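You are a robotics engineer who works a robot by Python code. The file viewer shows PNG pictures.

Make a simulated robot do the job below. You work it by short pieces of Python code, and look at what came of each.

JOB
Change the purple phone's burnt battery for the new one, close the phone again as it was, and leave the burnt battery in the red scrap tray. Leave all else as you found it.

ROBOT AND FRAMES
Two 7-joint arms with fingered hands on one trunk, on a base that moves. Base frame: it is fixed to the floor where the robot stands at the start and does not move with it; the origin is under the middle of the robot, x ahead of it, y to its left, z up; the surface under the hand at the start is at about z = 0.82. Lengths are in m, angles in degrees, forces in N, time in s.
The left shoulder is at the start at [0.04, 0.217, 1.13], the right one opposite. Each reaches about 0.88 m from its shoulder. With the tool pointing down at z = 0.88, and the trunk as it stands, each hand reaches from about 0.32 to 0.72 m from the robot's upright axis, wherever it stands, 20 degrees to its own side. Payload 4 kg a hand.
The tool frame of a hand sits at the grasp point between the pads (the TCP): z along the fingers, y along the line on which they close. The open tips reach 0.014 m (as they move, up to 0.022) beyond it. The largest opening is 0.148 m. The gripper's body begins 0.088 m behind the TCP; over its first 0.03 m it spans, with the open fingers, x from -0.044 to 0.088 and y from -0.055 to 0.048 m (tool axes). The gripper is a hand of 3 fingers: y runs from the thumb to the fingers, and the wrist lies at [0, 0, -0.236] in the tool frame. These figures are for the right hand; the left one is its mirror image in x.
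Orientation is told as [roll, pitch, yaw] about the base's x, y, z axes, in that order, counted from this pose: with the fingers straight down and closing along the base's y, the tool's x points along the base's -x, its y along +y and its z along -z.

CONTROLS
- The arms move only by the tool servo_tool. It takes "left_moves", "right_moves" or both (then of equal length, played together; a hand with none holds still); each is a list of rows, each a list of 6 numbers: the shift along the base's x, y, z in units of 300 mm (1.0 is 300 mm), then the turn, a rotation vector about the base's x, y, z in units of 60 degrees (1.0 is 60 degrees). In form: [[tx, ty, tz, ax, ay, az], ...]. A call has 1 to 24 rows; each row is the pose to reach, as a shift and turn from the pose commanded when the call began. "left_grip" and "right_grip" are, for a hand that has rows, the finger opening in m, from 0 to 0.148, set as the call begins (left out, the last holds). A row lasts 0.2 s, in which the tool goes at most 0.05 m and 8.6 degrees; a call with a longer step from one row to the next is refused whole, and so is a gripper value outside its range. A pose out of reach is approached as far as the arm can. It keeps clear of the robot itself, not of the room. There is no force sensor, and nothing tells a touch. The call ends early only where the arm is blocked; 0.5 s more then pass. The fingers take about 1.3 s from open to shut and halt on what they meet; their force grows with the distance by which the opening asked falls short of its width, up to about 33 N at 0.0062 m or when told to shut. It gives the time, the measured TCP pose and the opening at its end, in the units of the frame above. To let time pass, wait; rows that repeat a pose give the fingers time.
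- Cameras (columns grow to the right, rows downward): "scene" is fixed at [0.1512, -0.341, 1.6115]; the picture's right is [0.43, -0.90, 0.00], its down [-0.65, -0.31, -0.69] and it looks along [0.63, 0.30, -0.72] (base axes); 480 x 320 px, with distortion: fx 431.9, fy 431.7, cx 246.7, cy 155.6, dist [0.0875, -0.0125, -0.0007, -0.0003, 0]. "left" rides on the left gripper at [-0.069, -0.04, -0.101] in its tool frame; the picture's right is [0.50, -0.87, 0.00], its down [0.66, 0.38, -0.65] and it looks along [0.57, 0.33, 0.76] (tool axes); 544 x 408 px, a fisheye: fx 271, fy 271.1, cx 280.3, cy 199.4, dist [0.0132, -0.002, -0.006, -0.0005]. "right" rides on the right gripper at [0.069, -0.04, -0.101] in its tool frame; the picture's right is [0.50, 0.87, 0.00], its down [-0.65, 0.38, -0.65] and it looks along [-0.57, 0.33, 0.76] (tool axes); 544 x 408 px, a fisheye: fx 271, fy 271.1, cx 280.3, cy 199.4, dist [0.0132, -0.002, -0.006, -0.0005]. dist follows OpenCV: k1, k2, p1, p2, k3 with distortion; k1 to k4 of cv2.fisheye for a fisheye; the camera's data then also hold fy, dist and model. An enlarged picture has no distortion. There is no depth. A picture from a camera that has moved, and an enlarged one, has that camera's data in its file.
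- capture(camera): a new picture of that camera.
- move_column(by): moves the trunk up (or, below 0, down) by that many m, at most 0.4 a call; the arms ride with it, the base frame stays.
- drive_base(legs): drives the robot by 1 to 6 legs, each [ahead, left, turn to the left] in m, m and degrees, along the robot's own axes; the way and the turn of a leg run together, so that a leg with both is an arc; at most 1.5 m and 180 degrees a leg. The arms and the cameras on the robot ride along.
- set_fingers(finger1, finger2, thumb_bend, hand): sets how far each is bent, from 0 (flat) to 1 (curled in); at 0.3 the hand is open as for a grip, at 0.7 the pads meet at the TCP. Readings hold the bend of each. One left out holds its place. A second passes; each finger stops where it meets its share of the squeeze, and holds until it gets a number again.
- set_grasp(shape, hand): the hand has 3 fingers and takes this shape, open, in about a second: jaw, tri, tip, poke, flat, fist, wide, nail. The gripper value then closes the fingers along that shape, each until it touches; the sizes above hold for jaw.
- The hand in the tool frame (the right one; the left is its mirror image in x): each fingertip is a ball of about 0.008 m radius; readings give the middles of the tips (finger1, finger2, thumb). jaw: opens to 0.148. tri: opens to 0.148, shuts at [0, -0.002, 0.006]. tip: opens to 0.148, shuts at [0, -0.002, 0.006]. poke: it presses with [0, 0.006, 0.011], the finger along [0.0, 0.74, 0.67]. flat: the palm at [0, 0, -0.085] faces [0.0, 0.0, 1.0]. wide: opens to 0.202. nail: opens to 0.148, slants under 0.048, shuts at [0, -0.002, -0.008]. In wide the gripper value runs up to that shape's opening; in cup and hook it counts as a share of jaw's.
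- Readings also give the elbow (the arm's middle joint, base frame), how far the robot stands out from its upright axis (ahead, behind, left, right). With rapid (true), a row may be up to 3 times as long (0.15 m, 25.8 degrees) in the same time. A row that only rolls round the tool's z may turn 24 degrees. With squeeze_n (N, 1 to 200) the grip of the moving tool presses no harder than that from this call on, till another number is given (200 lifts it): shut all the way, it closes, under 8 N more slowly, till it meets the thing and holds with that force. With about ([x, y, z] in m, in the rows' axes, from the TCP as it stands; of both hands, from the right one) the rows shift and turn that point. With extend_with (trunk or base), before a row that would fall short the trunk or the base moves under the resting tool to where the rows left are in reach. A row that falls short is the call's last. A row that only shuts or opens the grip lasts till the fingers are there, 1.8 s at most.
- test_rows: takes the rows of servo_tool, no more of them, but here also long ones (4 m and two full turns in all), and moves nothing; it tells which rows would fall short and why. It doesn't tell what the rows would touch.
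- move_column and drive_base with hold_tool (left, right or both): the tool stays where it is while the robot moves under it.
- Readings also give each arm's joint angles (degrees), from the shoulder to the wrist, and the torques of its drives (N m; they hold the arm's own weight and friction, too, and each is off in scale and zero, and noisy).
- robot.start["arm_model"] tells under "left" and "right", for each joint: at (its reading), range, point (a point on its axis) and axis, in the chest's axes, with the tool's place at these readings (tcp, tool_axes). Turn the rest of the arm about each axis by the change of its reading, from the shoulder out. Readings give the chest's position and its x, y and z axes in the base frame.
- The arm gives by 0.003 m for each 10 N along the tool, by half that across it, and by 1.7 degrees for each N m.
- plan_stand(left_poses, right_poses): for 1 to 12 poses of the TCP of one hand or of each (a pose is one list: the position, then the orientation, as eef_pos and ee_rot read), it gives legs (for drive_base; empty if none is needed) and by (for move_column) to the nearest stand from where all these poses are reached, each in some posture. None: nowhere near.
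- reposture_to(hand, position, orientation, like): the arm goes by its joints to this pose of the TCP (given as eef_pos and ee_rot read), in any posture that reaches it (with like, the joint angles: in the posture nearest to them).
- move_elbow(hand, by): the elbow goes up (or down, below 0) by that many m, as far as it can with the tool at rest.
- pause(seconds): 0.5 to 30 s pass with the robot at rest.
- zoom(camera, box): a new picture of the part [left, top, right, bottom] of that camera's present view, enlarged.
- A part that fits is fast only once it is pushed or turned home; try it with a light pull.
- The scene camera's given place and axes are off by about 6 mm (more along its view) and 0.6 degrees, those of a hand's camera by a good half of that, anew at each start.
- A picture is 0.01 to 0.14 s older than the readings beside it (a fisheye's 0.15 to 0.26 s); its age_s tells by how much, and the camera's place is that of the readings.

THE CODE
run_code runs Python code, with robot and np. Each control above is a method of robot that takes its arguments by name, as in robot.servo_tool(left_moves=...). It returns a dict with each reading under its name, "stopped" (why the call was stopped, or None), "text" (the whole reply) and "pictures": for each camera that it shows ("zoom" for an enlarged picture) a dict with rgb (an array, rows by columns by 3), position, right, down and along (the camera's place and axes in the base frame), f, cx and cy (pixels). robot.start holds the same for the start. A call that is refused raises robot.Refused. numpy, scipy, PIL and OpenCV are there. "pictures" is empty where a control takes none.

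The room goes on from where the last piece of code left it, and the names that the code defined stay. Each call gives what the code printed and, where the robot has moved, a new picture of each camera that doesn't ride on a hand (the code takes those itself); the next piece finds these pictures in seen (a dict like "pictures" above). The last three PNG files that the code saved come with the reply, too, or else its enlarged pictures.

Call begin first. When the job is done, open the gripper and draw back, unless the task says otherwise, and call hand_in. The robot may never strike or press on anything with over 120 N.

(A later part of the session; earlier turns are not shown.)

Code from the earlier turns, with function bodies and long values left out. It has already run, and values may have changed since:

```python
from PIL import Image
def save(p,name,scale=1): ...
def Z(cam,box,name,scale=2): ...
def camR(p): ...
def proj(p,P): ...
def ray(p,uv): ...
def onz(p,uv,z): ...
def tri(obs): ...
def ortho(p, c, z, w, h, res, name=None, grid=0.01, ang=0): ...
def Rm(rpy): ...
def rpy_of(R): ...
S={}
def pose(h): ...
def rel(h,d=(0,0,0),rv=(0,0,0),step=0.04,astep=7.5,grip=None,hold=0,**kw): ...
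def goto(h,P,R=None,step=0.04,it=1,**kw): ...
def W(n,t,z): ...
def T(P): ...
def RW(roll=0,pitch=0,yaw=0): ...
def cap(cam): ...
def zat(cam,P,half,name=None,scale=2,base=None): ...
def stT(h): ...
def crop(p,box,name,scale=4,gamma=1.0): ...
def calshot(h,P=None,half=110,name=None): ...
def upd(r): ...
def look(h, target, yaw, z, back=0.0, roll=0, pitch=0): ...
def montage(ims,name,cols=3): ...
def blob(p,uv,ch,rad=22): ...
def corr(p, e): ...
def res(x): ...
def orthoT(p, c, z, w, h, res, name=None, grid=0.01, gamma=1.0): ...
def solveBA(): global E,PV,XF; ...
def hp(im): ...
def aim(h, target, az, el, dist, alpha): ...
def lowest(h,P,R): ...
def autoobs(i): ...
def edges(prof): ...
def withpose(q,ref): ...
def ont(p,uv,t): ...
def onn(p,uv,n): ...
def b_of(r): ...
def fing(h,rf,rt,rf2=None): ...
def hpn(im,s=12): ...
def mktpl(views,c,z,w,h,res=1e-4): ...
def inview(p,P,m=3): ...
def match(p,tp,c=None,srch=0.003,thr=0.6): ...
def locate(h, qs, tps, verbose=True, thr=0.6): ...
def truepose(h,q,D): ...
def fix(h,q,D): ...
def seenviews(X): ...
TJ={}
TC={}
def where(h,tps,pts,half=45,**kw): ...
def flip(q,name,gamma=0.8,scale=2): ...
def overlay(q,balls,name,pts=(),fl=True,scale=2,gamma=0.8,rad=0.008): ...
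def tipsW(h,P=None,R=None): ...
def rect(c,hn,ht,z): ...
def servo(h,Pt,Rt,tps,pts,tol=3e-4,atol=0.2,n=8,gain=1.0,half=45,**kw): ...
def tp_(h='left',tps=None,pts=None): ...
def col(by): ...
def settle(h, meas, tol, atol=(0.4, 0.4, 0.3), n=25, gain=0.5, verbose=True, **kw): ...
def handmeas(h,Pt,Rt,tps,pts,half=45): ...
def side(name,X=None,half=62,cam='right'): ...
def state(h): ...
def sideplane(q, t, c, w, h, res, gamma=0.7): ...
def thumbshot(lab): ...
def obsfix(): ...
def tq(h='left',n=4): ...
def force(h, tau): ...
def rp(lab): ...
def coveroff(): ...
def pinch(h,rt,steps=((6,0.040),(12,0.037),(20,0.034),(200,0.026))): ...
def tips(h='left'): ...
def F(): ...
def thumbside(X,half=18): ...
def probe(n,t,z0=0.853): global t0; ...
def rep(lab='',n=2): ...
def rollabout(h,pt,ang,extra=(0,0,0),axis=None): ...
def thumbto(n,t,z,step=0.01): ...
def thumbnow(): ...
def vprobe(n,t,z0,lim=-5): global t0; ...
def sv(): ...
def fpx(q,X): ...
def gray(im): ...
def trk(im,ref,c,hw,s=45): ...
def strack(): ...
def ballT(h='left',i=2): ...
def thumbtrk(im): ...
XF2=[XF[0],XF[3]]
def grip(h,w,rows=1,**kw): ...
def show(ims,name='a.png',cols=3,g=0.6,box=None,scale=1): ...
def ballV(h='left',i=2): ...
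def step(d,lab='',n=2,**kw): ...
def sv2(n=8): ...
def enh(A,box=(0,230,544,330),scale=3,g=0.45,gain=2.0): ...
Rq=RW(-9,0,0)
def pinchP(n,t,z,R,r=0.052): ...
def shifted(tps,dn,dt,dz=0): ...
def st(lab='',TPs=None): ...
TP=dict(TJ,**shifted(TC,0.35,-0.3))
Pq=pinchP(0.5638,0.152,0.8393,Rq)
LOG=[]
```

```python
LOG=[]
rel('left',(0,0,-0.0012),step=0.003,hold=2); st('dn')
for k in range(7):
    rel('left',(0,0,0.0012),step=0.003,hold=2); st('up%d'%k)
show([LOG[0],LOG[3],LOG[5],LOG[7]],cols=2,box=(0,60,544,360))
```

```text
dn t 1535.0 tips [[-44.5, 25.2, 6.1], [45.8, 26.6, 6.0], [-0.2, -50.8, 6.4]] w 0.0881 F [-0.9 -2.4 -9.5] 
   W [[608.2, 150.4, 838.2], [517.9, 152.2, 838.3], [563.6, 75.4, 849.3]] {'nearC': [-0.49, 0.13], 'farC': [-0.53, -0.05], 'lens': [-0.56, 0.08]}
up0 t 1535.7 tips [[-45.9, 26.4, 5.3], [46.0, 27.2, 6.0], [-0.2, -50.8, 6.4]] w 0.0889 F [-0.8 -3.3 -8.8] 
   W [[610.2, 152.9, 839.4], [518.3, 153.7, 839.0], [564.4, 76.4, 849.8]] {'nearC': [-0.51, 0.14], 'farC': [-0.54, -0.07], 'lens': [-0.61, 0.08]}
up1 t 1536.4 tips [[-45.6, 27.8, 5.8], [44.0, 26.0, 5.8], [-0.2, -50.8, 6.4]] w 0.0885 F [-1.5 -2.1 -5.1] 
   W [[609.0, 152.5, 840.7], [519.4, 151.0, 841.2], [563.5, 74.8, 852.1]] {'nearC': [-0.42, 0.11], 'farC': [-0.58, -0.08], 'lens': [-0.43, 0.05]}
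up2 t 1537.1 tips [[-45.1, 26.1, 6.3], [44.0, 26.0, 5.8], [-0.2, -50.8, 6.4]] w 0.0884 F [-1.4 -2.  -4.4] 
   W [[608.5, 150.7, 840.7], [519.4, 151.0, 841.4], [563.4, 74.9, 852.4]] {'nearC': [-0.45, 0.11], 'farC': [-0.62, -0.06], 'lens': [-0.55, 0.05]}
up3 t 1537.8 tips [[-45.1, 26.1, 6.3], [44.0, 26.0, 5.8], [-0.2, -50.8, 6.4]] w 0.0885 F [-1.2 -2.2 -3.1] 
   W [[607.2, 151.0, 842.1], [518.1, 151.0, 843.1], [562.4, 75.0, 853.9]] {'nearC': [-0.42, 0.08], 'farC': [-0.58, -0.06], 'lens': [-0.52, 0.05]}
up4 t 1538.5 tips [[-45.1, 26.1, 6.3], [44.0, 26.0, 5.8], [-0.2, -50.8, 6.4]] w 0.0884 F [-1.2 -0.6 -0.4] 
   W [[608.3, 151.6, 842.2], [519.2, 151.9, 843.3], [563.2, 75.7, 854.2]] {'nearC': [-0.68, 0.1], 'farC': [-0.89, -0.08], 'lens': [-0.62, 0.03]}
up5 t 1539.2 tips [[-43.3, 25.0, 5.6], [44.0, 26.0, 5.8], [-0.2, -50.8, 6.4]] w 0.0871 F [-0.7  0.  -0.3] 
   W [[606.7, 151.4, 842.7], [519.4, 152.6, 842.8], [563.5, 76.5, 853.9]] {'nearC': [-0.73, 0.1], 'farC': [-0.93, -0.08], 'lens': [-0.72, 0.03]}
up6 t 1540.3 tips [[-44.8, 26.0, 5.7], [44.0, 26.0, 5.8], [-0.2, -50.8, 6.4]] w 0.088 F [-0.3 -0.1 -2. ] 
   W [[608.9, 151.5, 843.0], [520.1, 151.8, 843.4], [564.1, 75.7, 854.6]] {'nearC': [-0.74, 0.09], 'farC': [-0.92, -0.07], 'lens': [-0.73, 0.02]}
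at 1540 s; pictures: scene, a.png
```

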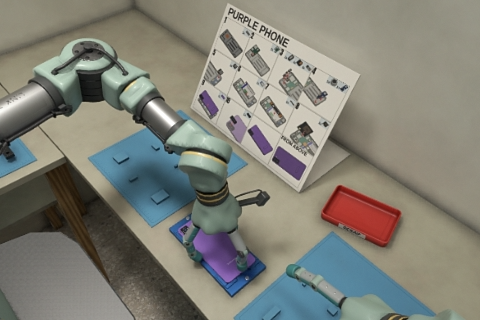

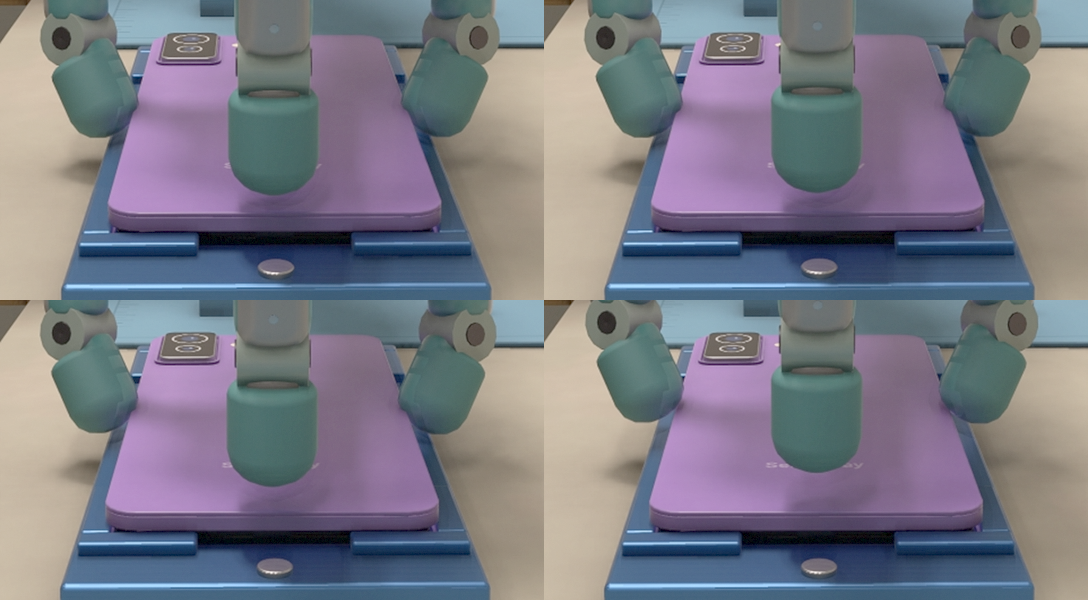

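```python
rel('left',(0,0,0.006),step=0.003,hold=1,grip=0.100,squeeze_n=200)
grip('left',0.0900)
def Fm(n=3):
    f=[]
    for i in range(n): upd(robot.pause(seconds=0.5)); f.append(F())
    return np.mean(f,0)
def coverT():
    o=strack()[1]; return (o['nearC'][0]+o['farC'][0]+2*o['lens'][0])/4+0.3
TP=dict(TJ,**shifted(TC,coverT(),-0.3))
Pq=pinchP(0.5636,0.151,0.8393,Rq)
ok,ex=settle('left',handmeas('left',Pq+np.array([0,0,0.007]),Rq,TP,XF),np.array([0.0006,0.0015,0.0015]),atol=(0.5,0.3,0.5),gain=0.4,n=12)
t0=tq('left',4).mean(0)
LOG=[]
# finger caps in the side view
qS,imS=sv(); gS=gray(imS); LOG.append(imS)
I=Image.fromarray(((imS/255.)**0.6*255).astype(np.uint8)).resize((1088,1088)); I.save('b.png')
def st2(lab='',n=2):
    f=Fm(n); im,o=strack(); LOG.append(im); tt=np.array(S['left_fingertips'])*1000
    print(lab,'tcp',(T(pose('left')[0])*1000).round(1),'hs %.1f'%((tt[1,0]-tt[0,0])/2),'w',S['left_grip_width'],'F',f.round(1),{k:v for k,v in o.items() if k!='logo'})
    return f
f=st2('start')
for k in range(12):
    rel('left',W(np.clip(-f[0]*0.0003,-0.0006,0.0006),np.clip(-f[1]*0.0004,-0.001,0.001),-0.0012),step=0.003,hold=2); f=st2('dn%d'%k)
    if f[2]<-6.5: break
show(LOG[-2:],cols=2,box=(0,60,544,360))
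```

```text
0 err [-0.85 -1.2  -3.91] [-0.07 -0.33  0.04] 
5 err [-0.12 -0.1  -0.15] [-0.28  0.19 -0.02] OK
start tcp [563.8 126.6 856. ] hs 45.5 w 0.0888 F [-0.  -0.  -0.4] {'nearC': [-0.75, 0.1], 'farC': [-0.92, -0.07], 'lens': [-0.76, 0.03]}
dn0 tcp [565.3 125.2 855.4] hs 45.5 w 0.0888 F [-0.  -0.   0.1] {'nearC': [-0.73, 0.1], 'farC': [-0.91, -0.06], 'lens': [-0.75, 0.04]}
dn1 tcp [564.3 125.3 852.7] hs 45.5 w 0.0888 F [ 0.1  0.1 -0.4] {'nearC': [-0.75, 0.11], 'farC': [-0.94, -0.07], 'lens': [-0.76, 0.04]}
dn2 tcp [564.  125.8 852.5] hs 45.5 w 0.0888 F [-0.  -0.  -0.3] {'nearC': [-0.74, 0.1], 'farC': [-0.95, -0.06], 'lens': [-0.76, 0.04]}
dn3 tcp [563.8 125.3 851.4] hs 46.3 w 0.0893 F [ 0.1 -0.  -0. ] {'nearC': [-0.75, 0.1], 'farC': [-0.92, -0.08], 'lens': [-0.76, 0.03]}
dn4 tcp [563.3 125.2 849.8] hs 45.8 w 0.0902 F [ 0.7 -0.3 -0.5] {'nearC': [-0.75, 0.11], 'farC': [-0.88, -0.07], 'lens': [-0.77, 0.03]}
dn5 tcp [563.  125.4 849.4] hs 45.2 w 0.0899 F [ 0.2 -0.6 -2.2] {'nearC': [-0.77, 0.13], 'farC': [-0.86, -0.05], 'lens': [-0.69, 0.04]}
dn6 tcp [563.2 126.6 849. ] hs 46.8 w 0.0891 F [-0.5 -0.4 -3.5] {'nearC': [-0.68, 0.12], 'farC': [-0.81, -0.07], 'lens': [-0.68, -0.0]}
dn7 tcp [563.  126.5 849.4] hs 45.6 w 0.0898 F [-0.3  0.3 -6.8] {'nearC': [-0.81, 0.15], 'farC': [-0.91, -0.07], 'lens': [-0.8, -0.0]}
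at 1567 s; pictures: scene, b.png, a.png
```

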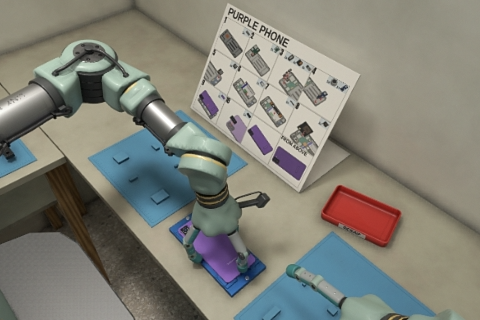

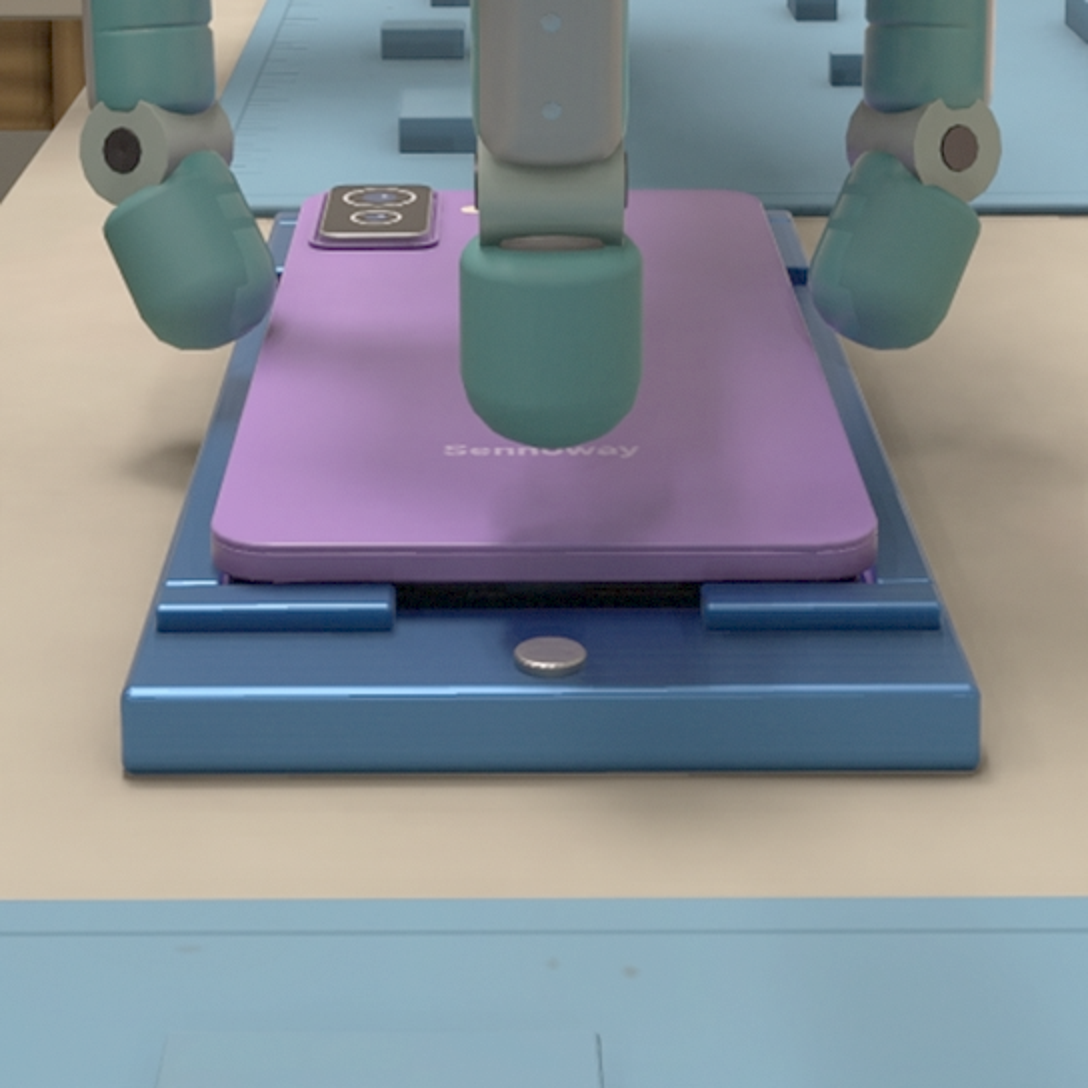

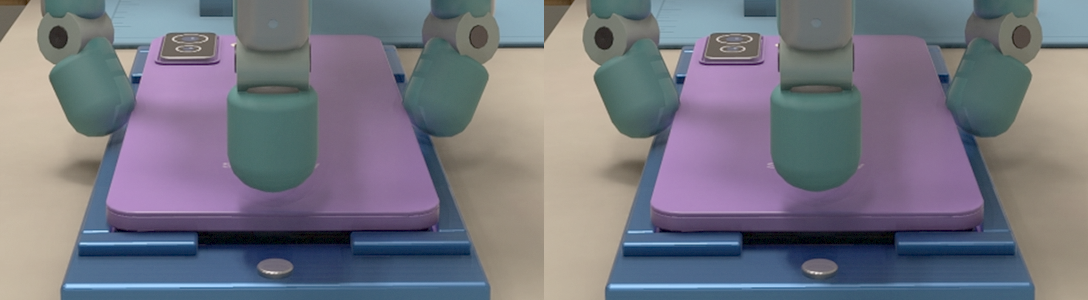

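```python
def caps(im):
    g=gray(im); o=[]
    for c in ((80,152),(460,152)):
        d,m=trk(g,gS,c,(26,26)); o.append((d*0.288*np.array([1,-1])).round(1).tolist())
    return o
def st2(lab='',n=2):
    f=Fm(n); im,o=strack(); LOG.append(im); tt=np.array(S['left_fingertips'])*1000
    print(lab,'tcp',(T(pose('left')[0])*1000).round(1),'hs %.1f'%((tt[1,0]-tt[0,0])/2),'w',S['left_grip_width'],'F',f.round(1),'caps',caps(im),{k[:3]:v for k,v in o.items() if k!='logo'})
    return f
LOG=[]
f=st2('pre')
grip('left',0.0840); f=st2('tight')
for k in range(4):
    if abs(f[1])<0.5 and abs(f[0])<1: break
    rel('left',W(np.clip(-f[0]*0.0003,-0.0006,0.0006),np.clip(-f[1]*0.0005,-0.0012,0.0012),0),step=0.003,hold=2); f=st2('null%d'%k)
for k in range(8):
    rel('left',W(np.clip(-f[0]*0.0002,-0.0005,0.0005),np.clip(-f[1]*0.0005,-0.001,0.001),0.001),step=0.003,hold=2); f=st2('up%d'%k)
show([LOG[1],LOG[-5],LOG[-3],LOG[-1]],cols=2,box=(0,60,544,360))
```

```text
pre tcp [563.4 127.4 849.6] hs 45.1 w 0.0893 F [ 0.5  0.1 -5.7] caps [[-0.2, -6.8], [-0.6, -6.4]] {'nea': [-0.81, 0.15], 'far': [-0.95, -0.05], 'len': [-0.89, 0.04]}
tight tcp [563.2 127.3 849.4] hs 45.5 w 0.0857 F [ 0.1  0.3 -6.3] caps [[0.3, -7.2], [-1.1, -6.9]] {'nea': [-0.81, 0.16], 'far': [-0.86, -0.08], 'len': [-0.72, 0.03]}
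up0 tcp [563.9 126.5 849. ] hs 44.1 w 0.0852 F [ 0.  -0.9 -4.3] caps [[0.9, -6.9], [-1.4, -6.7]] {'nea': [-0.49, 0.13], 'far': [-0.56, -0.08], 'len': [-0.35, 0.02]}
up1 tcp [564.6 126.1 848.8] hs 44.1 w 0.0842 F [-0.1 -0.6 -4.1] caps [[1.6, -5.9], [-2.1, -5.6]] {'nea': [-0.46, 0.09], 'far': [-0.6, -0.1], 'len': [-0.33, 0.03]}
up2 tcp [563.7 125.9 853.3] hs 42.3 w 0.0835 F [ 0.3 -0.4 -5.7] caps [[2.9, -4.0], [-3.6, -3.6]] {'nea': [-0.51, 0.11], 'far': [-0.54, -0.1], 'len': [-0.38, 0.04]}
up3 tcp [563.4 125.8 852.2] hs 41.1 w 0.0817 F [-0.4 -0.7 -8. ] caps [[4.0, -2.7], [-4.9, -2.3]] {'nea': [-0.57, 0.12], 'far': [-0.65, -0.08], 'len': [-0.5, -0.01]}
up4 tcp [563.2 127.7 852.6] hs 44.3 w 0.0857 F [-0.1  0.3 -1.9] caps [[1.1, -4.3], [-1.5, -4.1]] {'nea': [-0.43, 0.11], 'far': [-0.64, -0.05], 'len': [-0.41, 0.05]}
up5 tcp [564.1 127.8 853.9] hs 42.9 w 0.0837 F [-0.2 -0.4 -1.5] caps [[2.1, -2.3], [-3.1, -2.6]] {'nea': [-0.5, 0.16], 'far': [-0.64, -0.04], 'len': [-0.37, 0.09]}
up6 tcp [563.8 127.7 854.8] hs 42.9 w 0.0833 F [-0.1  0.  -1.8] caps [[2.5, -2.0], [-3.1, -2.2]] {'nea': [-0.44, 0.14], 'far': [-0.65, -0.05], 'len': [-0.39, 0.07]}
up7 tcp [563.6 127.9 854.7] hs 43.2 w 0.0842 F [-0.7  0.7  0.5] caps [[1.9, -0.9], [-3.6, -1.2]] {'nea': [-0.44, 0.15], 'far': [-0.63, -0.03], 'len': [-0.41, 0.09]}
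at 1587 s; pictures: scene, a.png
```

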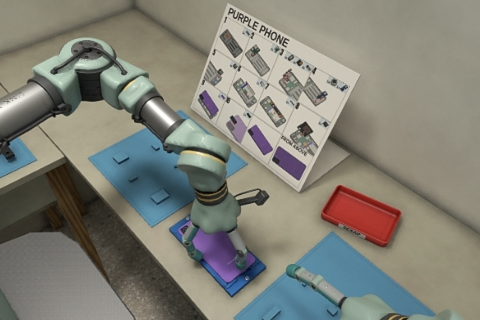

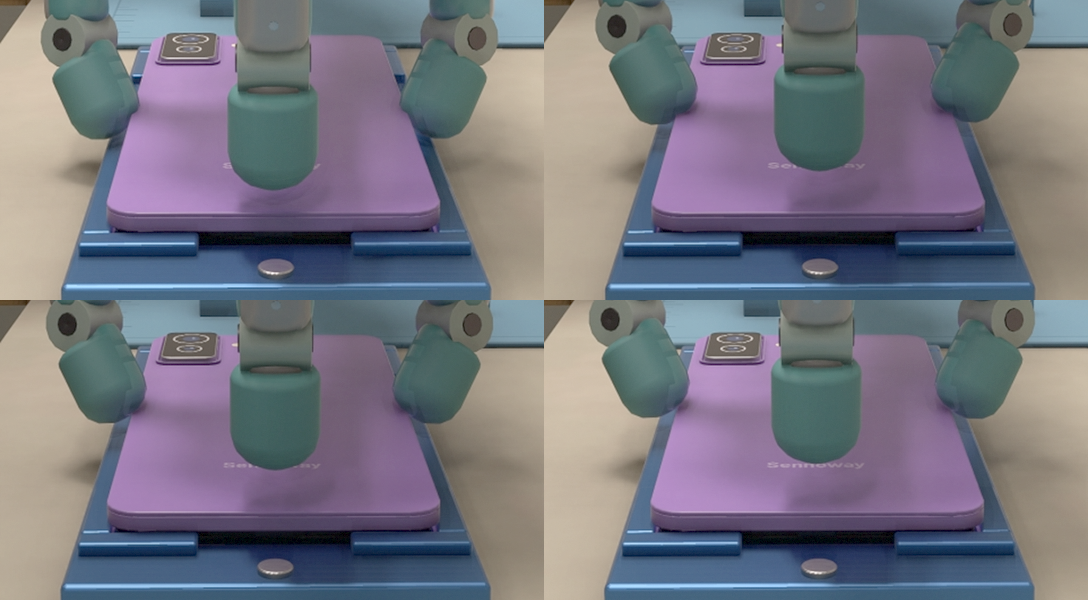

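```python
rel('left',(0,0,0.04),step=0.01,hold=1,grip=0.116)
Rq=RW(0,0,90)
PT=W(0.675,0.135,0.8335)
goto('left',PT+np.array([0,0,0.05]),Rq,hold=2)
goto('left',PT+np.array([0,0,0.006]),Rq,step=0.012,hold=2); upd(robot.pause(seconds=0.5))
pR=cap('right')
u,v=proj(pR,W(0.675,0.135,0.885)); SB3=[float(u-60),float(v-60),float(u+60),float(v+60)]
def sv3():
    q=robot.zoom(camera='right',box=SB3)['pictures']['zoom']; return q,np.ascontiguousarray(np.asarray(q['rgb'])[::-1,::-1]).astype(np.uint8)
q3,im3=sv3(); show([im3],cols=1,scale=2); print(q3['f']); stT('left')
```

```text
1070.1
left ntz [0.6758 0.1339 0.8403] rpyT [-0.1   0.1  90.22] w 0.1147 q [86.7, 9.6, -98.0, 73.7, -120.3, 96.6, 35.1] t 1593.1
at 1593 s; pictures: scene, a.png
```

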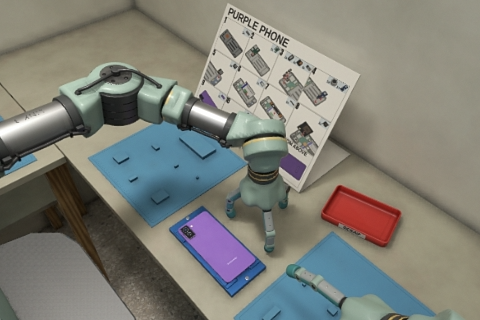

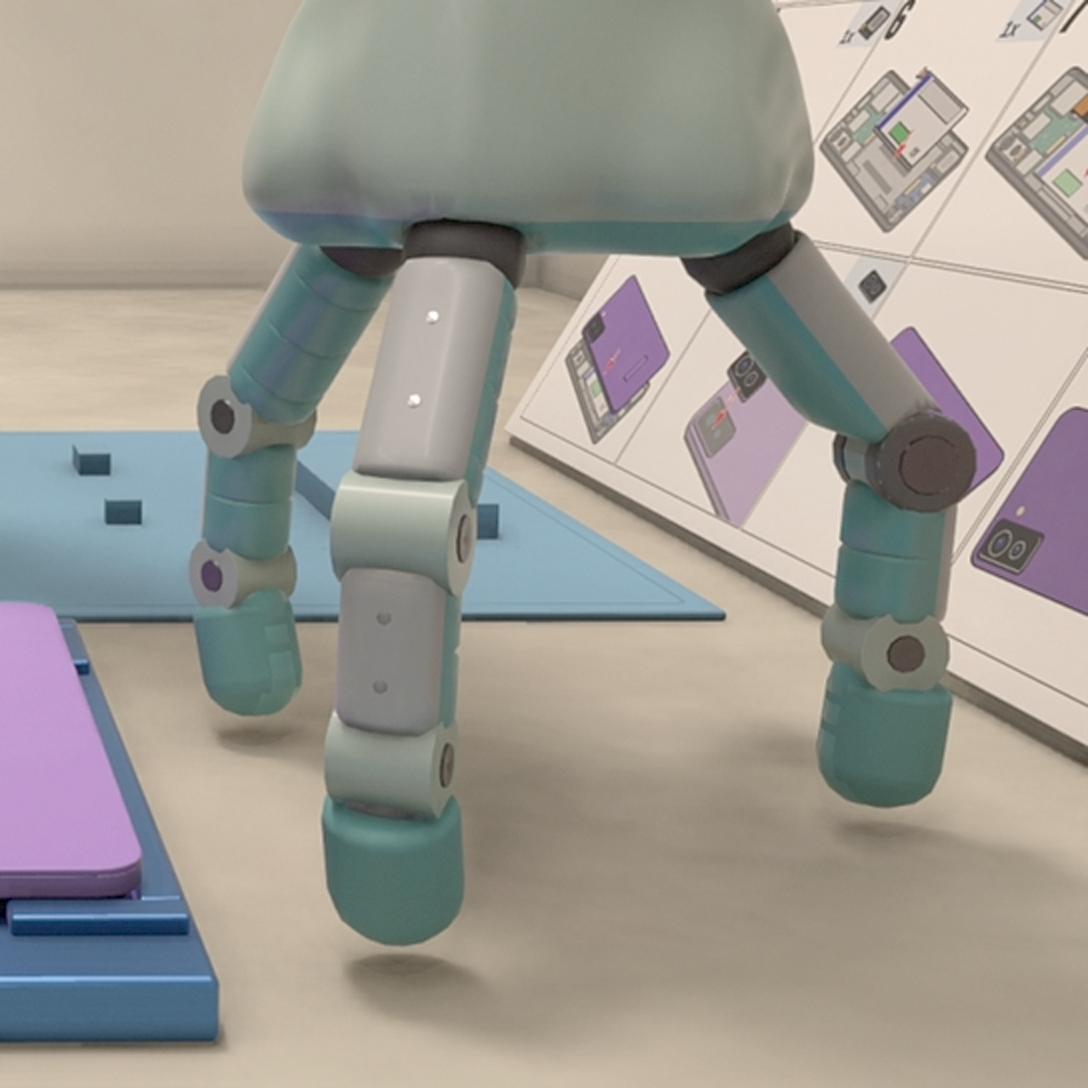

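```python
g3=gray(im3); s3=np.linalg.norm(W(0.675,0.135,0.93)-pR['position'])/q3['f']*1000*np.cos(np.radians(0))
def palm():
    q,im=sv3(); g=gray(im); o=[]
    for c in ((140,85),(392,75)):
        d,m=trk(g,g3,c,(24,26),s=60); o.append(d*s3*np.array([1,-1]))
    return np.array(o),im
RES={}; IM={}
def press(lab,lim=-7):
    global t0
    rel('left',(0,0,-0.001),step=0.003,hold=2); t0=tq('left',2).mean(0); L=[]
    for k in range(30):
        rel('left',(0,0,-0.001),step=0.003,hold=2); f=Fm(1)
        if f[2]<-2.5 or k==0:
            f=(f+Fm(1))/2; o,im=palm(); L.append((round(o[:,1].mean(),2),round(f[2],1),round(T(pose('left')[0])[2]*1000,1),round(np.array(S['left_fingertips'])[:,2].mean()*1000,1)))
        if f[2]<lim: break
    tt=np.array(S['left_fingertips'])*1000
    print(lab,'r',np.hypot(tt[:,0],tt[:,1]).round(1),[tuple(float(x) for x in l) for l in L]); RES[lab]=L; IM[lab]=im
    rel('left',(0,0,0.009),step=0.004,hold=1)
press('116')
for w in (0.148,0.088,0.055,0.025):
    rel('left',(0,0,0.002),grip=w,hold=6); press('%d'%(w*1000))
show(list(IM.values()),cols=3,box=(100,250,544,500))
```

```text
116 r [67.5 66.1 65.8] [(-1.18, 0.2, 837.2, 6.0), (-3.1, -4.7, 834.1, 6.0), (-2.99, -7.5, 834.5, 6.0)]
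148 r [81.4 82.2 81.9] [(0.63, -0.1, 840.5, 6.3), (-4.12, -4.3, 832.7, 5.5), (-4.27, -5.6, 832.2, 6.2), (-4.16, -6.7, 832.0, 6.2), (-4.5, -8.8, 831.7, 6.1)]
88 r [52.2 52.2 52.4] [(-1.79, -0.8, 837.8, 5.9), (-2.77, -3.0, 834.6, 5.9), (-3.22, -3.2, 834.5, 6.1), (-2.82, -5.5, 834.8, 6.1), (-3.09, -7.3, 834.5, 6.1)]
55 r [35.8 35.6 34.4] [(0.25, 0.2, 840.7, 6.3), (-3.56, -4.0, 836.3, 6.5), (-3.59, -5.2, 836.3, 5.6), (-3.49, -7.6, 836.4, 5.8)]
25 r [20.8 20.7 19.3] [(0.45, 0.5, 840.8, 5.9), (-2.74, -3.4, 836.3, 6.3), (-3.02, -4.8, 834.9, 6.1), (-2.94, -6.7, 834.9, 6.2), (-3.24, -8.3, 834.7, 6.1)]
at 1686 s; pictures: scene, a.png
```

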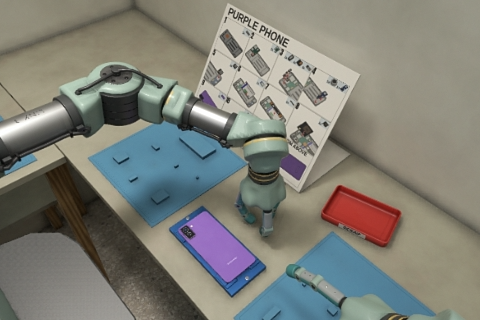

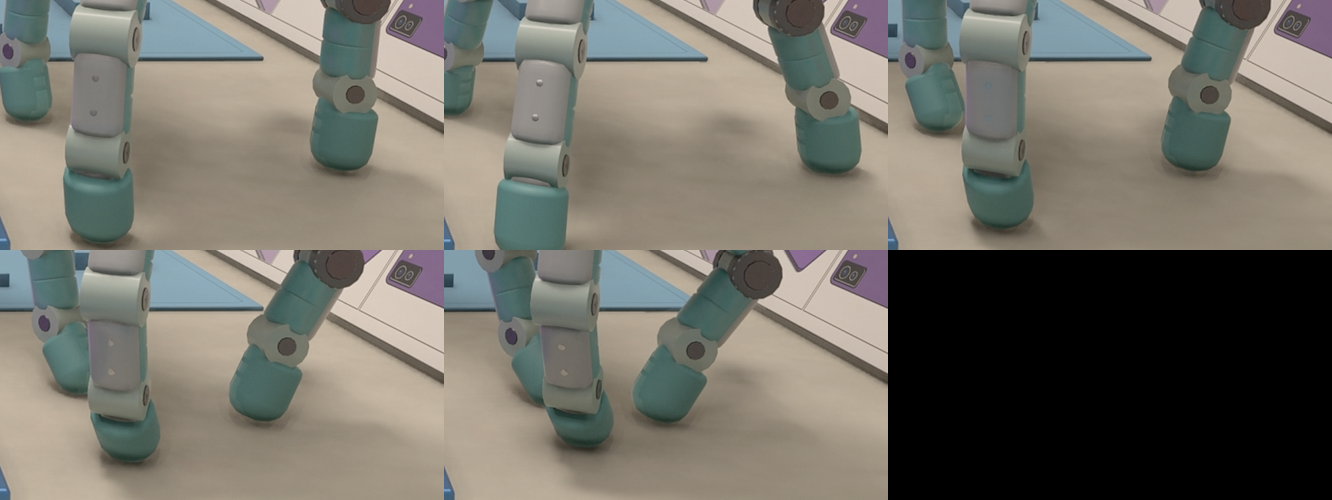

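```python
rel('left',(0,0,0.012),step=0.006)
upd(robot.set_grasp(shape='nail',hand='left'))
IM={}
for w in (0.100,0.075,0.058,0.046,0.025):
    rel('left',(0,0,0.001),grip=w,hold=7)
    tt=np.array(S['left_fingertips'])*1000; print(w,tt.round(1).tolist(),S['left_grip_width'],S['left_bend'])
    zt=tt[:,2].max()
    goto('left',W(0.675,0.135,0.820+(zt+8+9)/1000),Rq,step=0.004,hold=1)
    press('n%d'%(w*1000),lim=-6)
    goto('left',W(0.675,0.135,0.848),Rq,step=0.006)
show(list(IM.values()),cols=3,box=(100,250,544,500))
```

```text
0.1 [[-50.8, 28.5, 6.4], [49.8, 29.1, 6.0], [0.4, -57.7, 6.0]] 0.0974 [0.43, 0.43, 0.44]
n100 r [57.1 57.5 57.7] [(1.5, -0.1, 841.6, 6.1), (-2.9, -3.8, 835.1, 6.0), (-3.18, -5.9, 835.1, 6.1), (-3.37, -6.8, 834.6, 6.1)]
0.075 [[-38.9, 23.0, 6.1], [38.5, 22.8, 6.5], [0.5, -44.7, 6.2]] 0.0743 [0.5, 0.5, 0.5]
n75 r [45.3 45.2 44.7] [(2.36, -0.3, 842.4, 6.3), (-4.97, -2.7, 835.1, 6.3), (-5.11, -5.4, 835.9, 6.1), (-3.24, -8.0, 835.8, 6.2)]
0.058 [[-31.8, 17.4, -2.8], [32.2, 17.9, -1.7], [0.1, -36.5, -1.8]] 0.0577 [0.56, 0.56, 0.46]
n58 r [37.2 36.7 37.1] [(-3.79, -0.4, 833.7, -2.1), (-14.06, -2.8, 828.3, -2.1), (-14.44, -3.7, 827.9, -2.8), (-14.49, -6.9, 828.1, -2.1)]
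0.046 [[-26.4, 14.7, -7.6], [26.7, 15.6, -7.6], [-0.2, -31.4, -8.3]] 0.0478 [0.61, 0.61, 0.5]
n46 r [31.5 30.9 31.4] [(-14.51, -0.2, 826.6, -7.8), (-21.5, -5.7, 819.5, -8.2), (-21.0, -7.6, 819.6, -7.9)]
0.025 [[-17.0, 10.0, -8.3], [18.5, 10.1, -8.4], [-0.1, -20.3, -7.9]] 0.0241 [0.69, 0.69, 0.56]
n25 r [20.4 21.1 21.2] [(-14.31, -0.7, 826.4, -8.2), (-21.63, -6.0, 818.9, -8.1), (-21.64, -7.7, 818.8, -8.0)]
at 1803 s; pictures: scene, a.png
```

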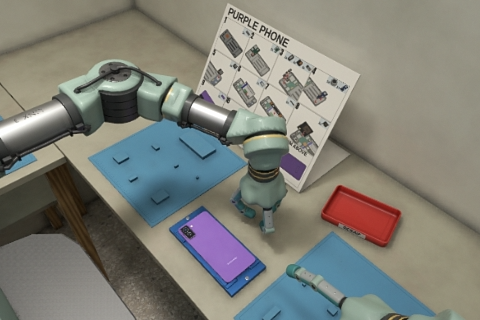

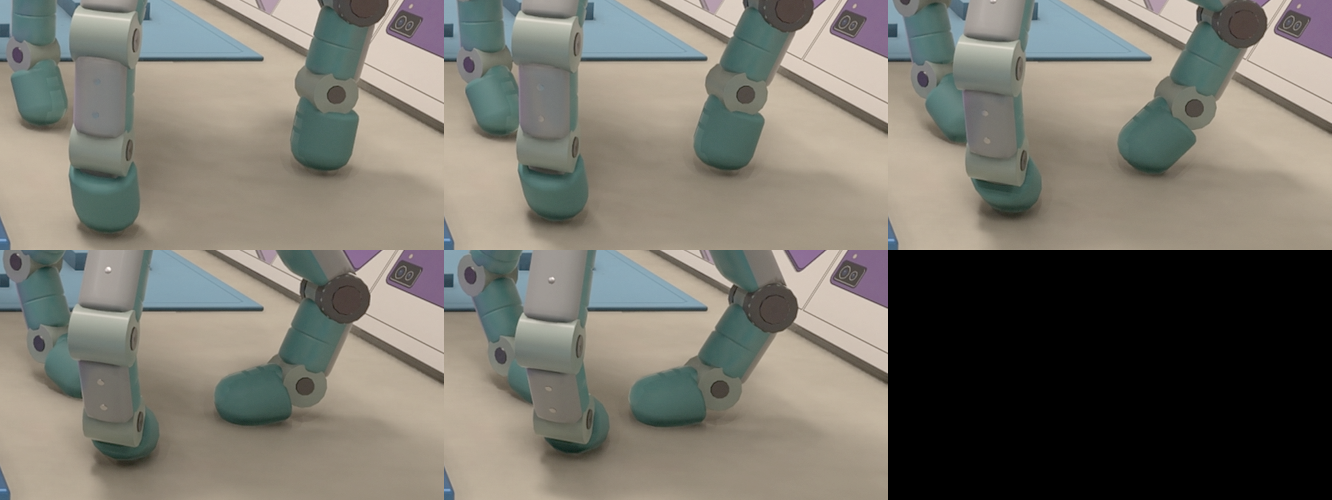

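```python
rel('left',(0,0,0.045),step=0.015)
upd(robot.set_grasp(shape='jaw',hand='left'))
Rq=RW(5.7,0,90)
Pq=W(0.6087,0.1520,0.8379)-Rq@np.array([0,-0.0585,0.006])
print(T(Pq)*1000)
goto('left',Pq+np.array([0,0,0.035]),Rq,hold=2,grip=0.126)
goto('left',Pq+np.array([0,0,0.003]),Rq,step=0.008,hold=2); upd(robot.pause(seconds=0.5))
ok,ex=settle('left',handmeas('left',Pq,Rq,TC,XF2),np.array([0.0008,0.0015,0.0004]),atol=(0.4,0.35,0.6),gain=0.4,n=20)
t0=tq('left',3).mean(0)
def st3(lab='',n=1):
    f=Fm(n); im,o=strack(); LOG.append(im); tt=np.array(S['left_fingertips'])*1000
    p=cap('left'); qs=[zat('left',X,45,base=p) for X in XF2 if inview(p,X,8)]
    D=locate('left',qs,TC,verbose=False); P,R=truepose('left',p,D)
    print(lab,'r',np.hypot(tt[:,0],tt[:,1]).round(1),'w',S['left_grip_width'],'F',f.round(1),'W',(np.array([T(x) for x in tipsW('left',P,R)])*1000).round(1).tolist(),{k[:3]:v for k,v in o.items() if k!='logo'})
    return f
LOG=[]
st3('open')
grip('left',0.112,squeeze_n=7); st3('112')
grip('left',0.105); st3('105')
grip('left',0.100); st3('100')
grip('left',0.095); st3('95')
show(LOG[-4:],cols=2,box=(0,60,544,360))
save(cap('left'),'b.png',2)
```

```text
[551.0852 152.     849.6805]
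0 err [ 1.09  1.17 -2.85] [-0.01 -0.33  0.33] 
1 err [-0.51 -1.44 -0.35] [-0.06 -0.31  0.39] OK
open r [70.9 70.9 71.1] w 0.1255 F [-0.2 -0.1  0.2] W [[515.8, 214.9, 847.8], [515.2, 92.3, 847.3], [621.7, 152.7, 836.4]] {'nea': [-0.48, -0.01], 'far': [-0.62, -0.02], 'len': [-0.5, -0.01]}
112 r [64.  63.7 64.3] w 0.1107 F [-0.1  0.1 -0.9] W [[519.2, 208.9, 847.9], [518.9, 98.6, 847.4], [615.0, 152.8, 837.7]] {'nea': [-0.48, 0.01], 'far': [-0.71, -0.04], 'len': [-0.22, -0.01, 0.71]}
105 r [59.3 60.7 61.2] w 0.1035 F [ 0.1 -0.1 -0.4] W [[522.2, 205.2, 847.6], [520.0, 101.6, 846.6], [612.1, 153.5, 838.0]] {'nea': [-0.75, 0.01], 'far': [-0.97, -0.05], 'len': [-0.2, 0.01, 0.47]}
100 r [56.1 54.3 58.4] w 0.0962 F [-0.2 -0.4 -1.4] W [[522.7, 201.7, 847.4], [523.4, 106.9, 846.8], [609.1, 153.7, 836.5]] {'nea': [-0.85, -0.03], 'far': [-1.14, -0.03], 'len': [10.44, -14.95, 0.46]}
95 r [54.6 54.6 58.4] w 0.0956 F [-0.1 -0.1 -0.3] W [[522.4, 199.9, 847.6], [523.4, 106.5, 846.7], [609.0, 153.7, 836.8]] {'nea': [-0.64, 0.03], 'far': [-0.99, -0.02], 'len': [10.65, -14.92, 0.46]}
at 1818 s; pictures: scene, a.png, b.png
```

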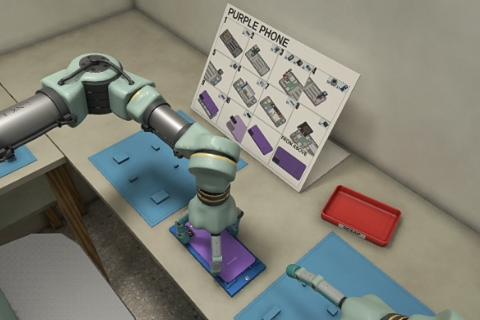

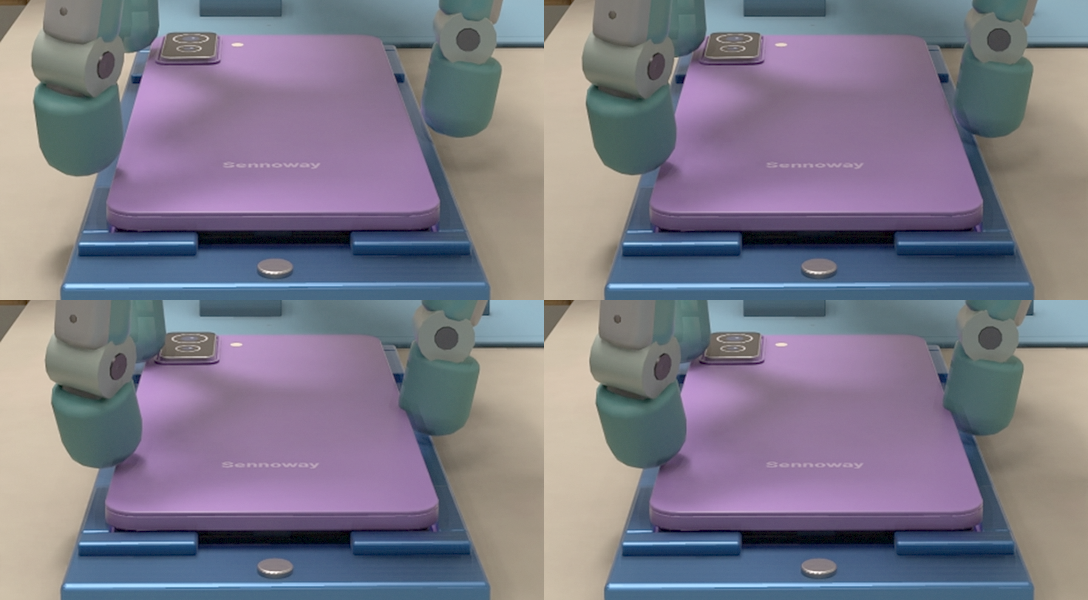

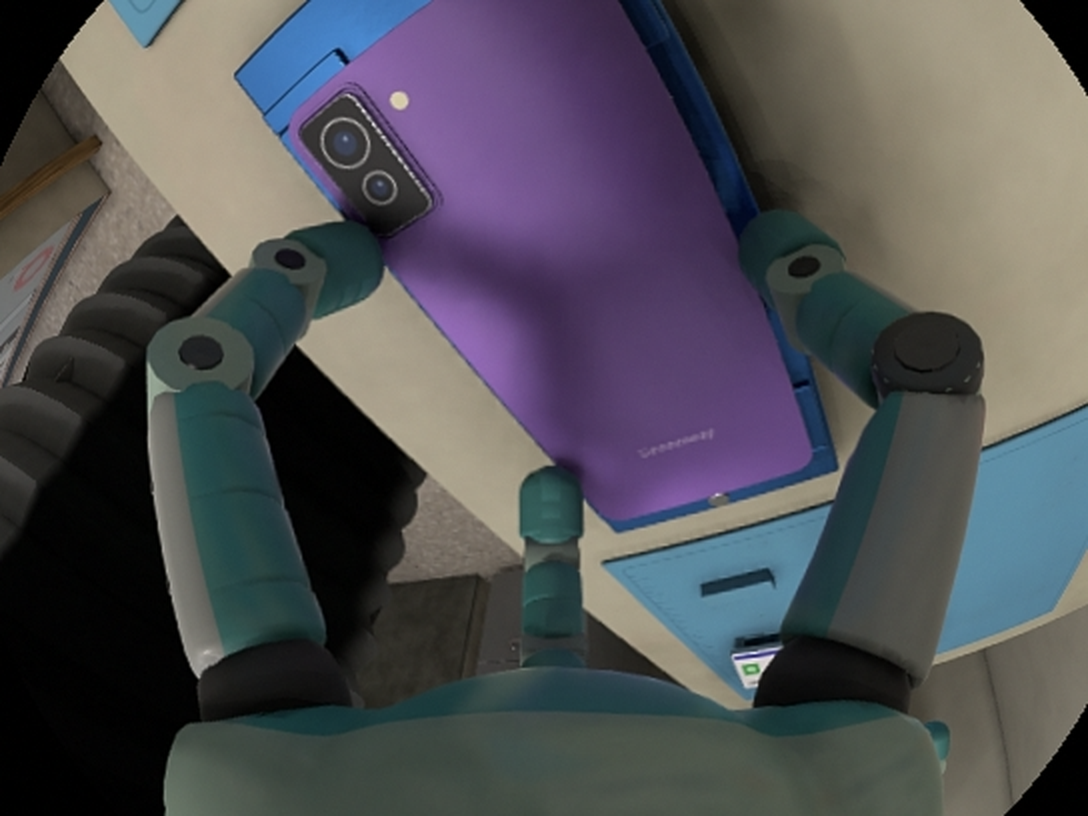

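```python
LOG=[]
for k in range(4):
    rel('left',(0,0,0.0012),step=0.003,hold=2); st3('up%d'%k)
show(LOG[-4:],cols=2,box=(0,60,544,360))
```

```text
up0 r [55.3 55.8 58.3] w 0.096 F [-2.4  0.1 -0.9] W [[524.6, 201.8, 848.9], [524.7, 105.4, 848.8], [610.2, 153.5, 840.3]] {'nea': [-0.95, 0.05], 'far': [-1.16, 0.01], 'len': [11.72, -15.07, 0.47]}
up1 r [55.3 55.8 56.5] w 0.0958 F [-2.6  0.4 -0.4] W [[524.4, 200.9, 851.1], [524.6, 104.5, 850.9], [608.3, 153.5, 843.5]] {'nea': [-0.78, 0.08], 'far': [-1.16, 0.02], 'len': [12.15, -14.97, 0.47]}
up2 r [55.3 55.8 55.3] w 0.0951 F [-2.3  0.3 -1.6] W [[524.2, 200.9, 852.1], [524.2, 104.5, 851.9], [606.7, 152.4, 843.7]] {'nea': [-1.0, 0.14], 'far': [-1.16, 0.02], 'len': [12.48, -14.99, 0.46]}
up3 r [55.3 55.8 54.2] w 0.0945 F [-0.9 -0.2 -1.5] W [[523.0, 201.4, 852.9], [523.0, 105.0, 852.7], [604.6, 153.0, 846.1]] {'nea': [-0.84, 0.13], 'far': [-1.07, 0.03], 'len': [-0.71, 0.02, 0.6]}
at 1824 s; pictures: scene, a.png
```

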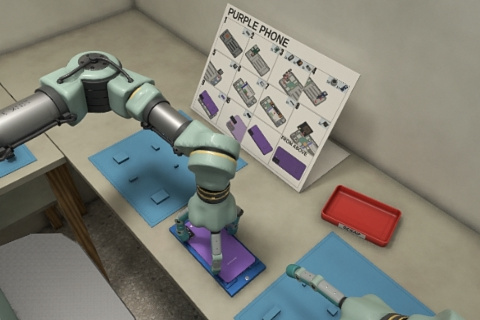

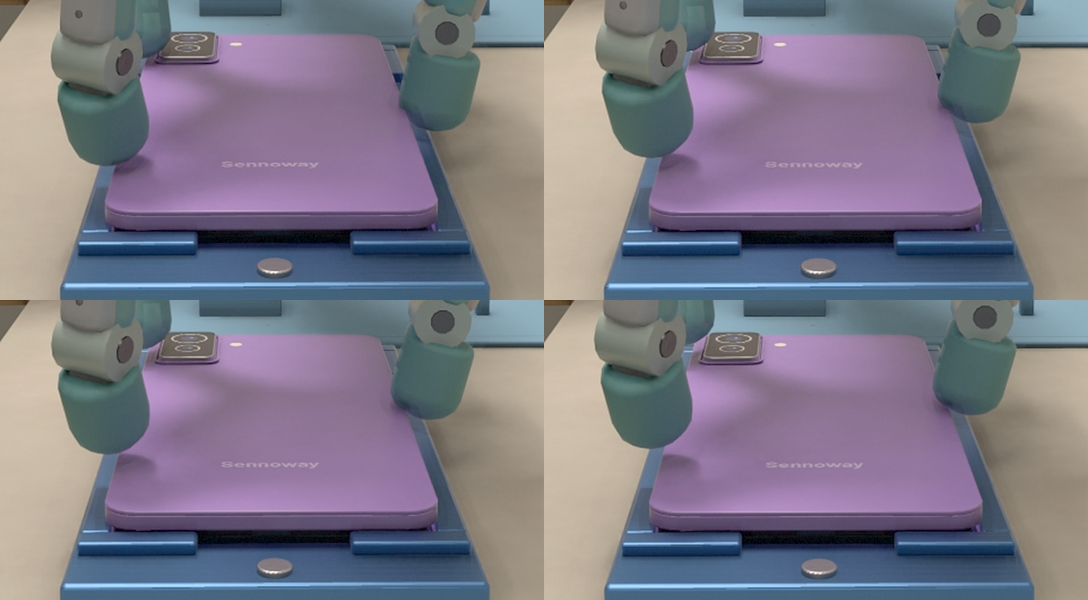

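```python
rel('left',(0,0,0.012),step=0.004,grip=0.148,squeeze_n=6,hold=3)
fing('left',0.046,0.083)
Rq=RW(4.2,0,90)
Pq=W(0.6087,0.1545,0.8378)-Rq@np.array([0,-0.0746,0.006])
print(T(Pq)*1000)
goto('left',Pq+np.array([0,0,0.012]),Rq,step=0.01,hold=2)
goto('left',Pq+np.array([0,0,0.002]),Rq,step=0.004,hold=2); upd(robot.pause(seconds=0.5))
ok,ex=settle('left',handmeas('left',Pq,Rq,TC,XF2),np.array([0.0008,0.0015,0.0004]),atol=(0.4,0.35,0.6),gain=0.4,n=20)
t0=tq('left',3).mean(0)
LOG=[]
st3('open')
fing('left',0.038,0.0785); st3('near')
fing('left',0.022,0.066); st3('closed')
st3('wait',n=2)
show(LOG[-4:],cols=2,box=(0,60,544,360))
save(cap('left'),'b.png',2)
```

```text
tips [[-61.9, 34.2, 9.1], [61.1, 35.8, 10.7], [-0.1, -84.0, 6.3]] r [70.7 70.8 84. ] [0.36, 0.35, 0.3] 0.1191
[534.7398 154.5    849.2475]
0 err [-2.3  -1.68 -2.41] [-0.   -0.16 -0.02] 
8 err [-0.64  0.48  0.13] [-0.15 -0.07  0.01] OK
open r [56.8 70.8 86.1] w 0.109 F [0.2 0.2 0. ] W [[506.7, 203.3, 841.9], [498.9, 92.8, 841.0], [620.8, 154.1, 836.8]] {'nea': [-0.73, 0.1], 'far': [-1.04, 0.05], 'len': [-0.82, 0.11]}
tips [[-40.1, 23.3, 8.6], [50.8, 29.3, 11.0], [-0.1, -86.1, 5.7]] r [46.4 58.6 86.1] [0.49, 0.42, 0.3] 0.1002
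near r [46.4 58.3 86.1] w 0.1004 F [ 0.  -0.1  0.4] W [[511.5, 194.0, 842.4], [505.3, 103.5, 840.6], [620.8, 154.0, 837.0]] {'nea': [-0.74, 0.1], 'far': [-1.06, 0.06], 'len': [-0.83, 0.1]}
tips [[-25.2, 15.1, 7.0], [32.9, 19.5, 12.8], [0.0, -79.3, 4.9]] r [29.4 38.2 79.3] [0.58, 0.52, 0.35] 0.0826
closed r [25.7 31.3 75.2] w 0.0765 F [ 0.2 -0.1 -0.3] W [[520.9, 176.0, 844.2], [518.2, 127.3, 840.5], [609.6, 153.9, 838.3]] {'nea': [-0.78, 0.1], 'far': [-1.03, 0.06], 'len': [-0.67, 0.11]}
wait r [26.8 30.6 73.2] w 0.0758 F [-1.6 -0.2 -0.2] W [[519.6, 176.8, 843.5], [519.1, 128.3, 841.0], [607.8, 154.8, 838.6]] {'nea': [-0.81, 0.07], 'far': [-1.04, 0.06], 'len': [-0.56, 0.05, 0.9]}
at 1847 s; pictures: scene, a.png, b.png
```

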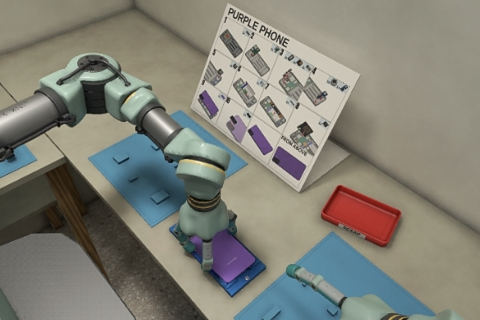

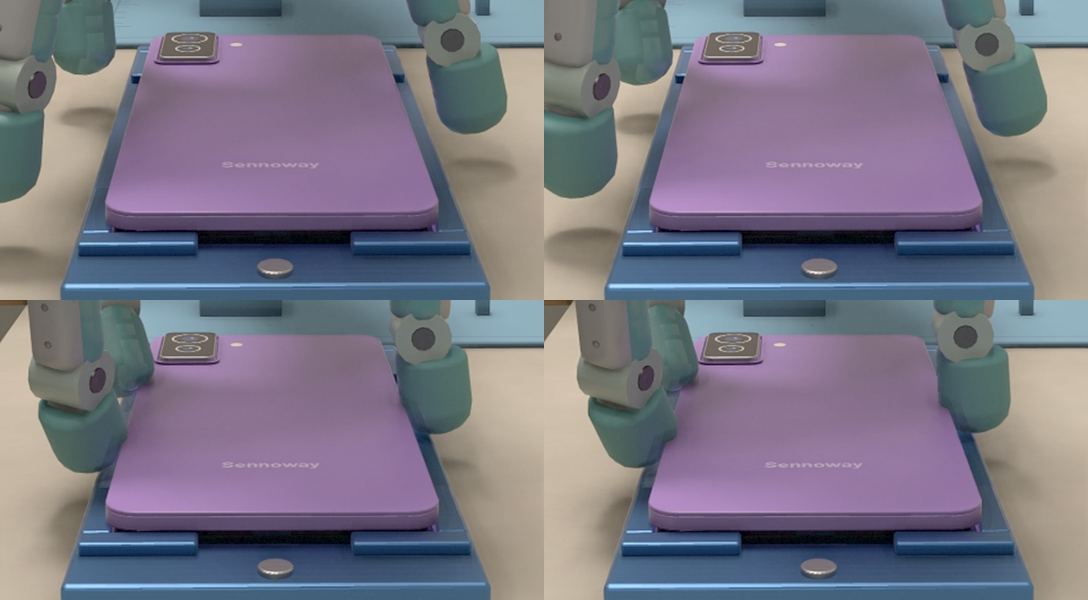

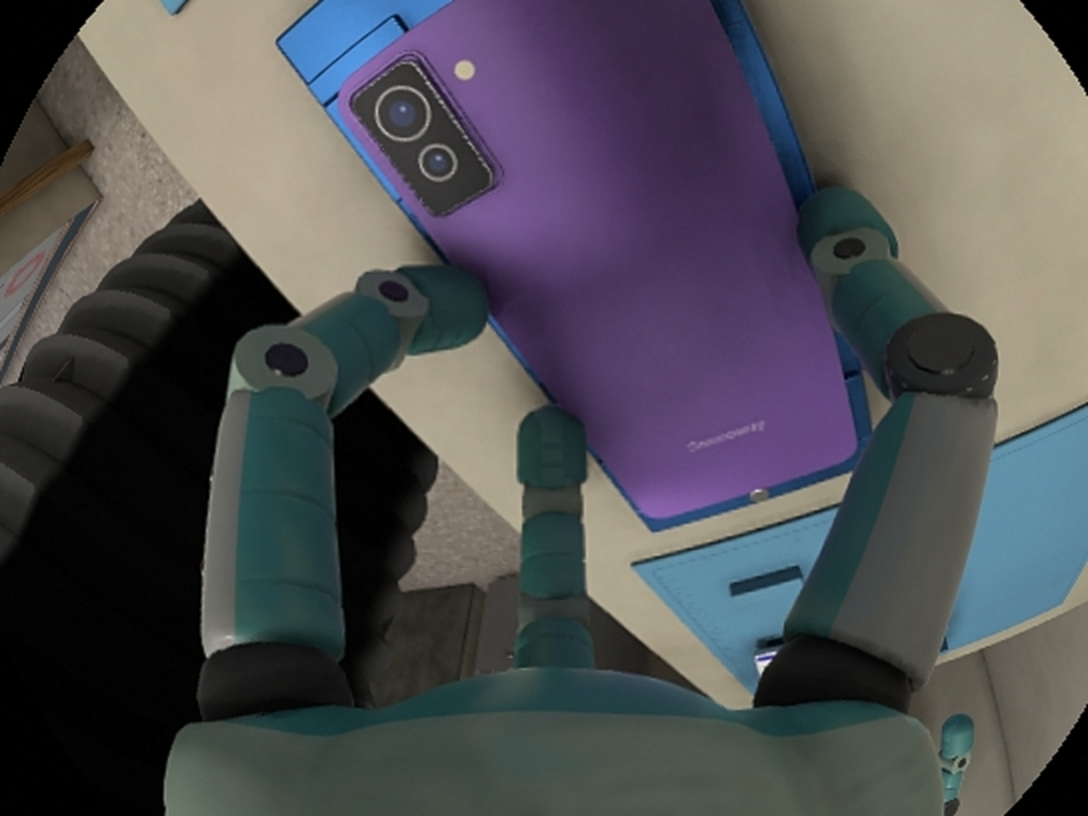

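```python
LOG=[]
for k in range(4):
    rel('left',(0,0,0.0012),step=0.003,hold=2); st3('up%d'%k)
show(LOG[-4:],cols=2,box=(0,60,544,360))
```

```text
up0 r [26.3 30.6 73.2] w 0.0753 F [-2.5  0.3  0.4] W [[519.7, 177.3, 843.4], [518.0, 128.6, 841.6], [606.7, 154.9, 839.1]] {'nea': [-0.77, 0.09], 'far': [-1.07, 0.52], 'len': [-0.55, 0.08, 0.82]}
up1 r [26.3 30.6 72.7] w 0.075 F [-2.4  1.   1.1] W [[521.2, 176.3, 844.7], [519.6, 127.6, 843.0], [607.8, 153.8, 840.3]] {'nea': [-0.95, 0.15], 'far': [-1.11, 0.94], 'len': [-0.49, 0.16, 0.79]}
up2 r [26.3 29.6 72.7] w 0.0749 F [-3.2  0.2  1.3] W [[520.6, 178.0, 845.4], [519.3, 130.3, 843.4], [607.2, 155.8, 841.3]] {'nea': [-1.05, 0.15], 'far': [-1.41, 2.88], 'len': [-0.46, 0.51, 0.72]}
up3 r [24.  28.1 71.9] w 0.0721 F [-3.5  0.7  0.7] W [[524.6, 176.4, 850.8], [522.3, 131.0, 847.0], [608.0, 156.1, 843.9]] {'nea': [-1.08, 0.19], 'far': [-1.56, 3.93], 'len': [12.73, 14.81, 0.34]}
at 1852 s; pictures: scene, a.png
```

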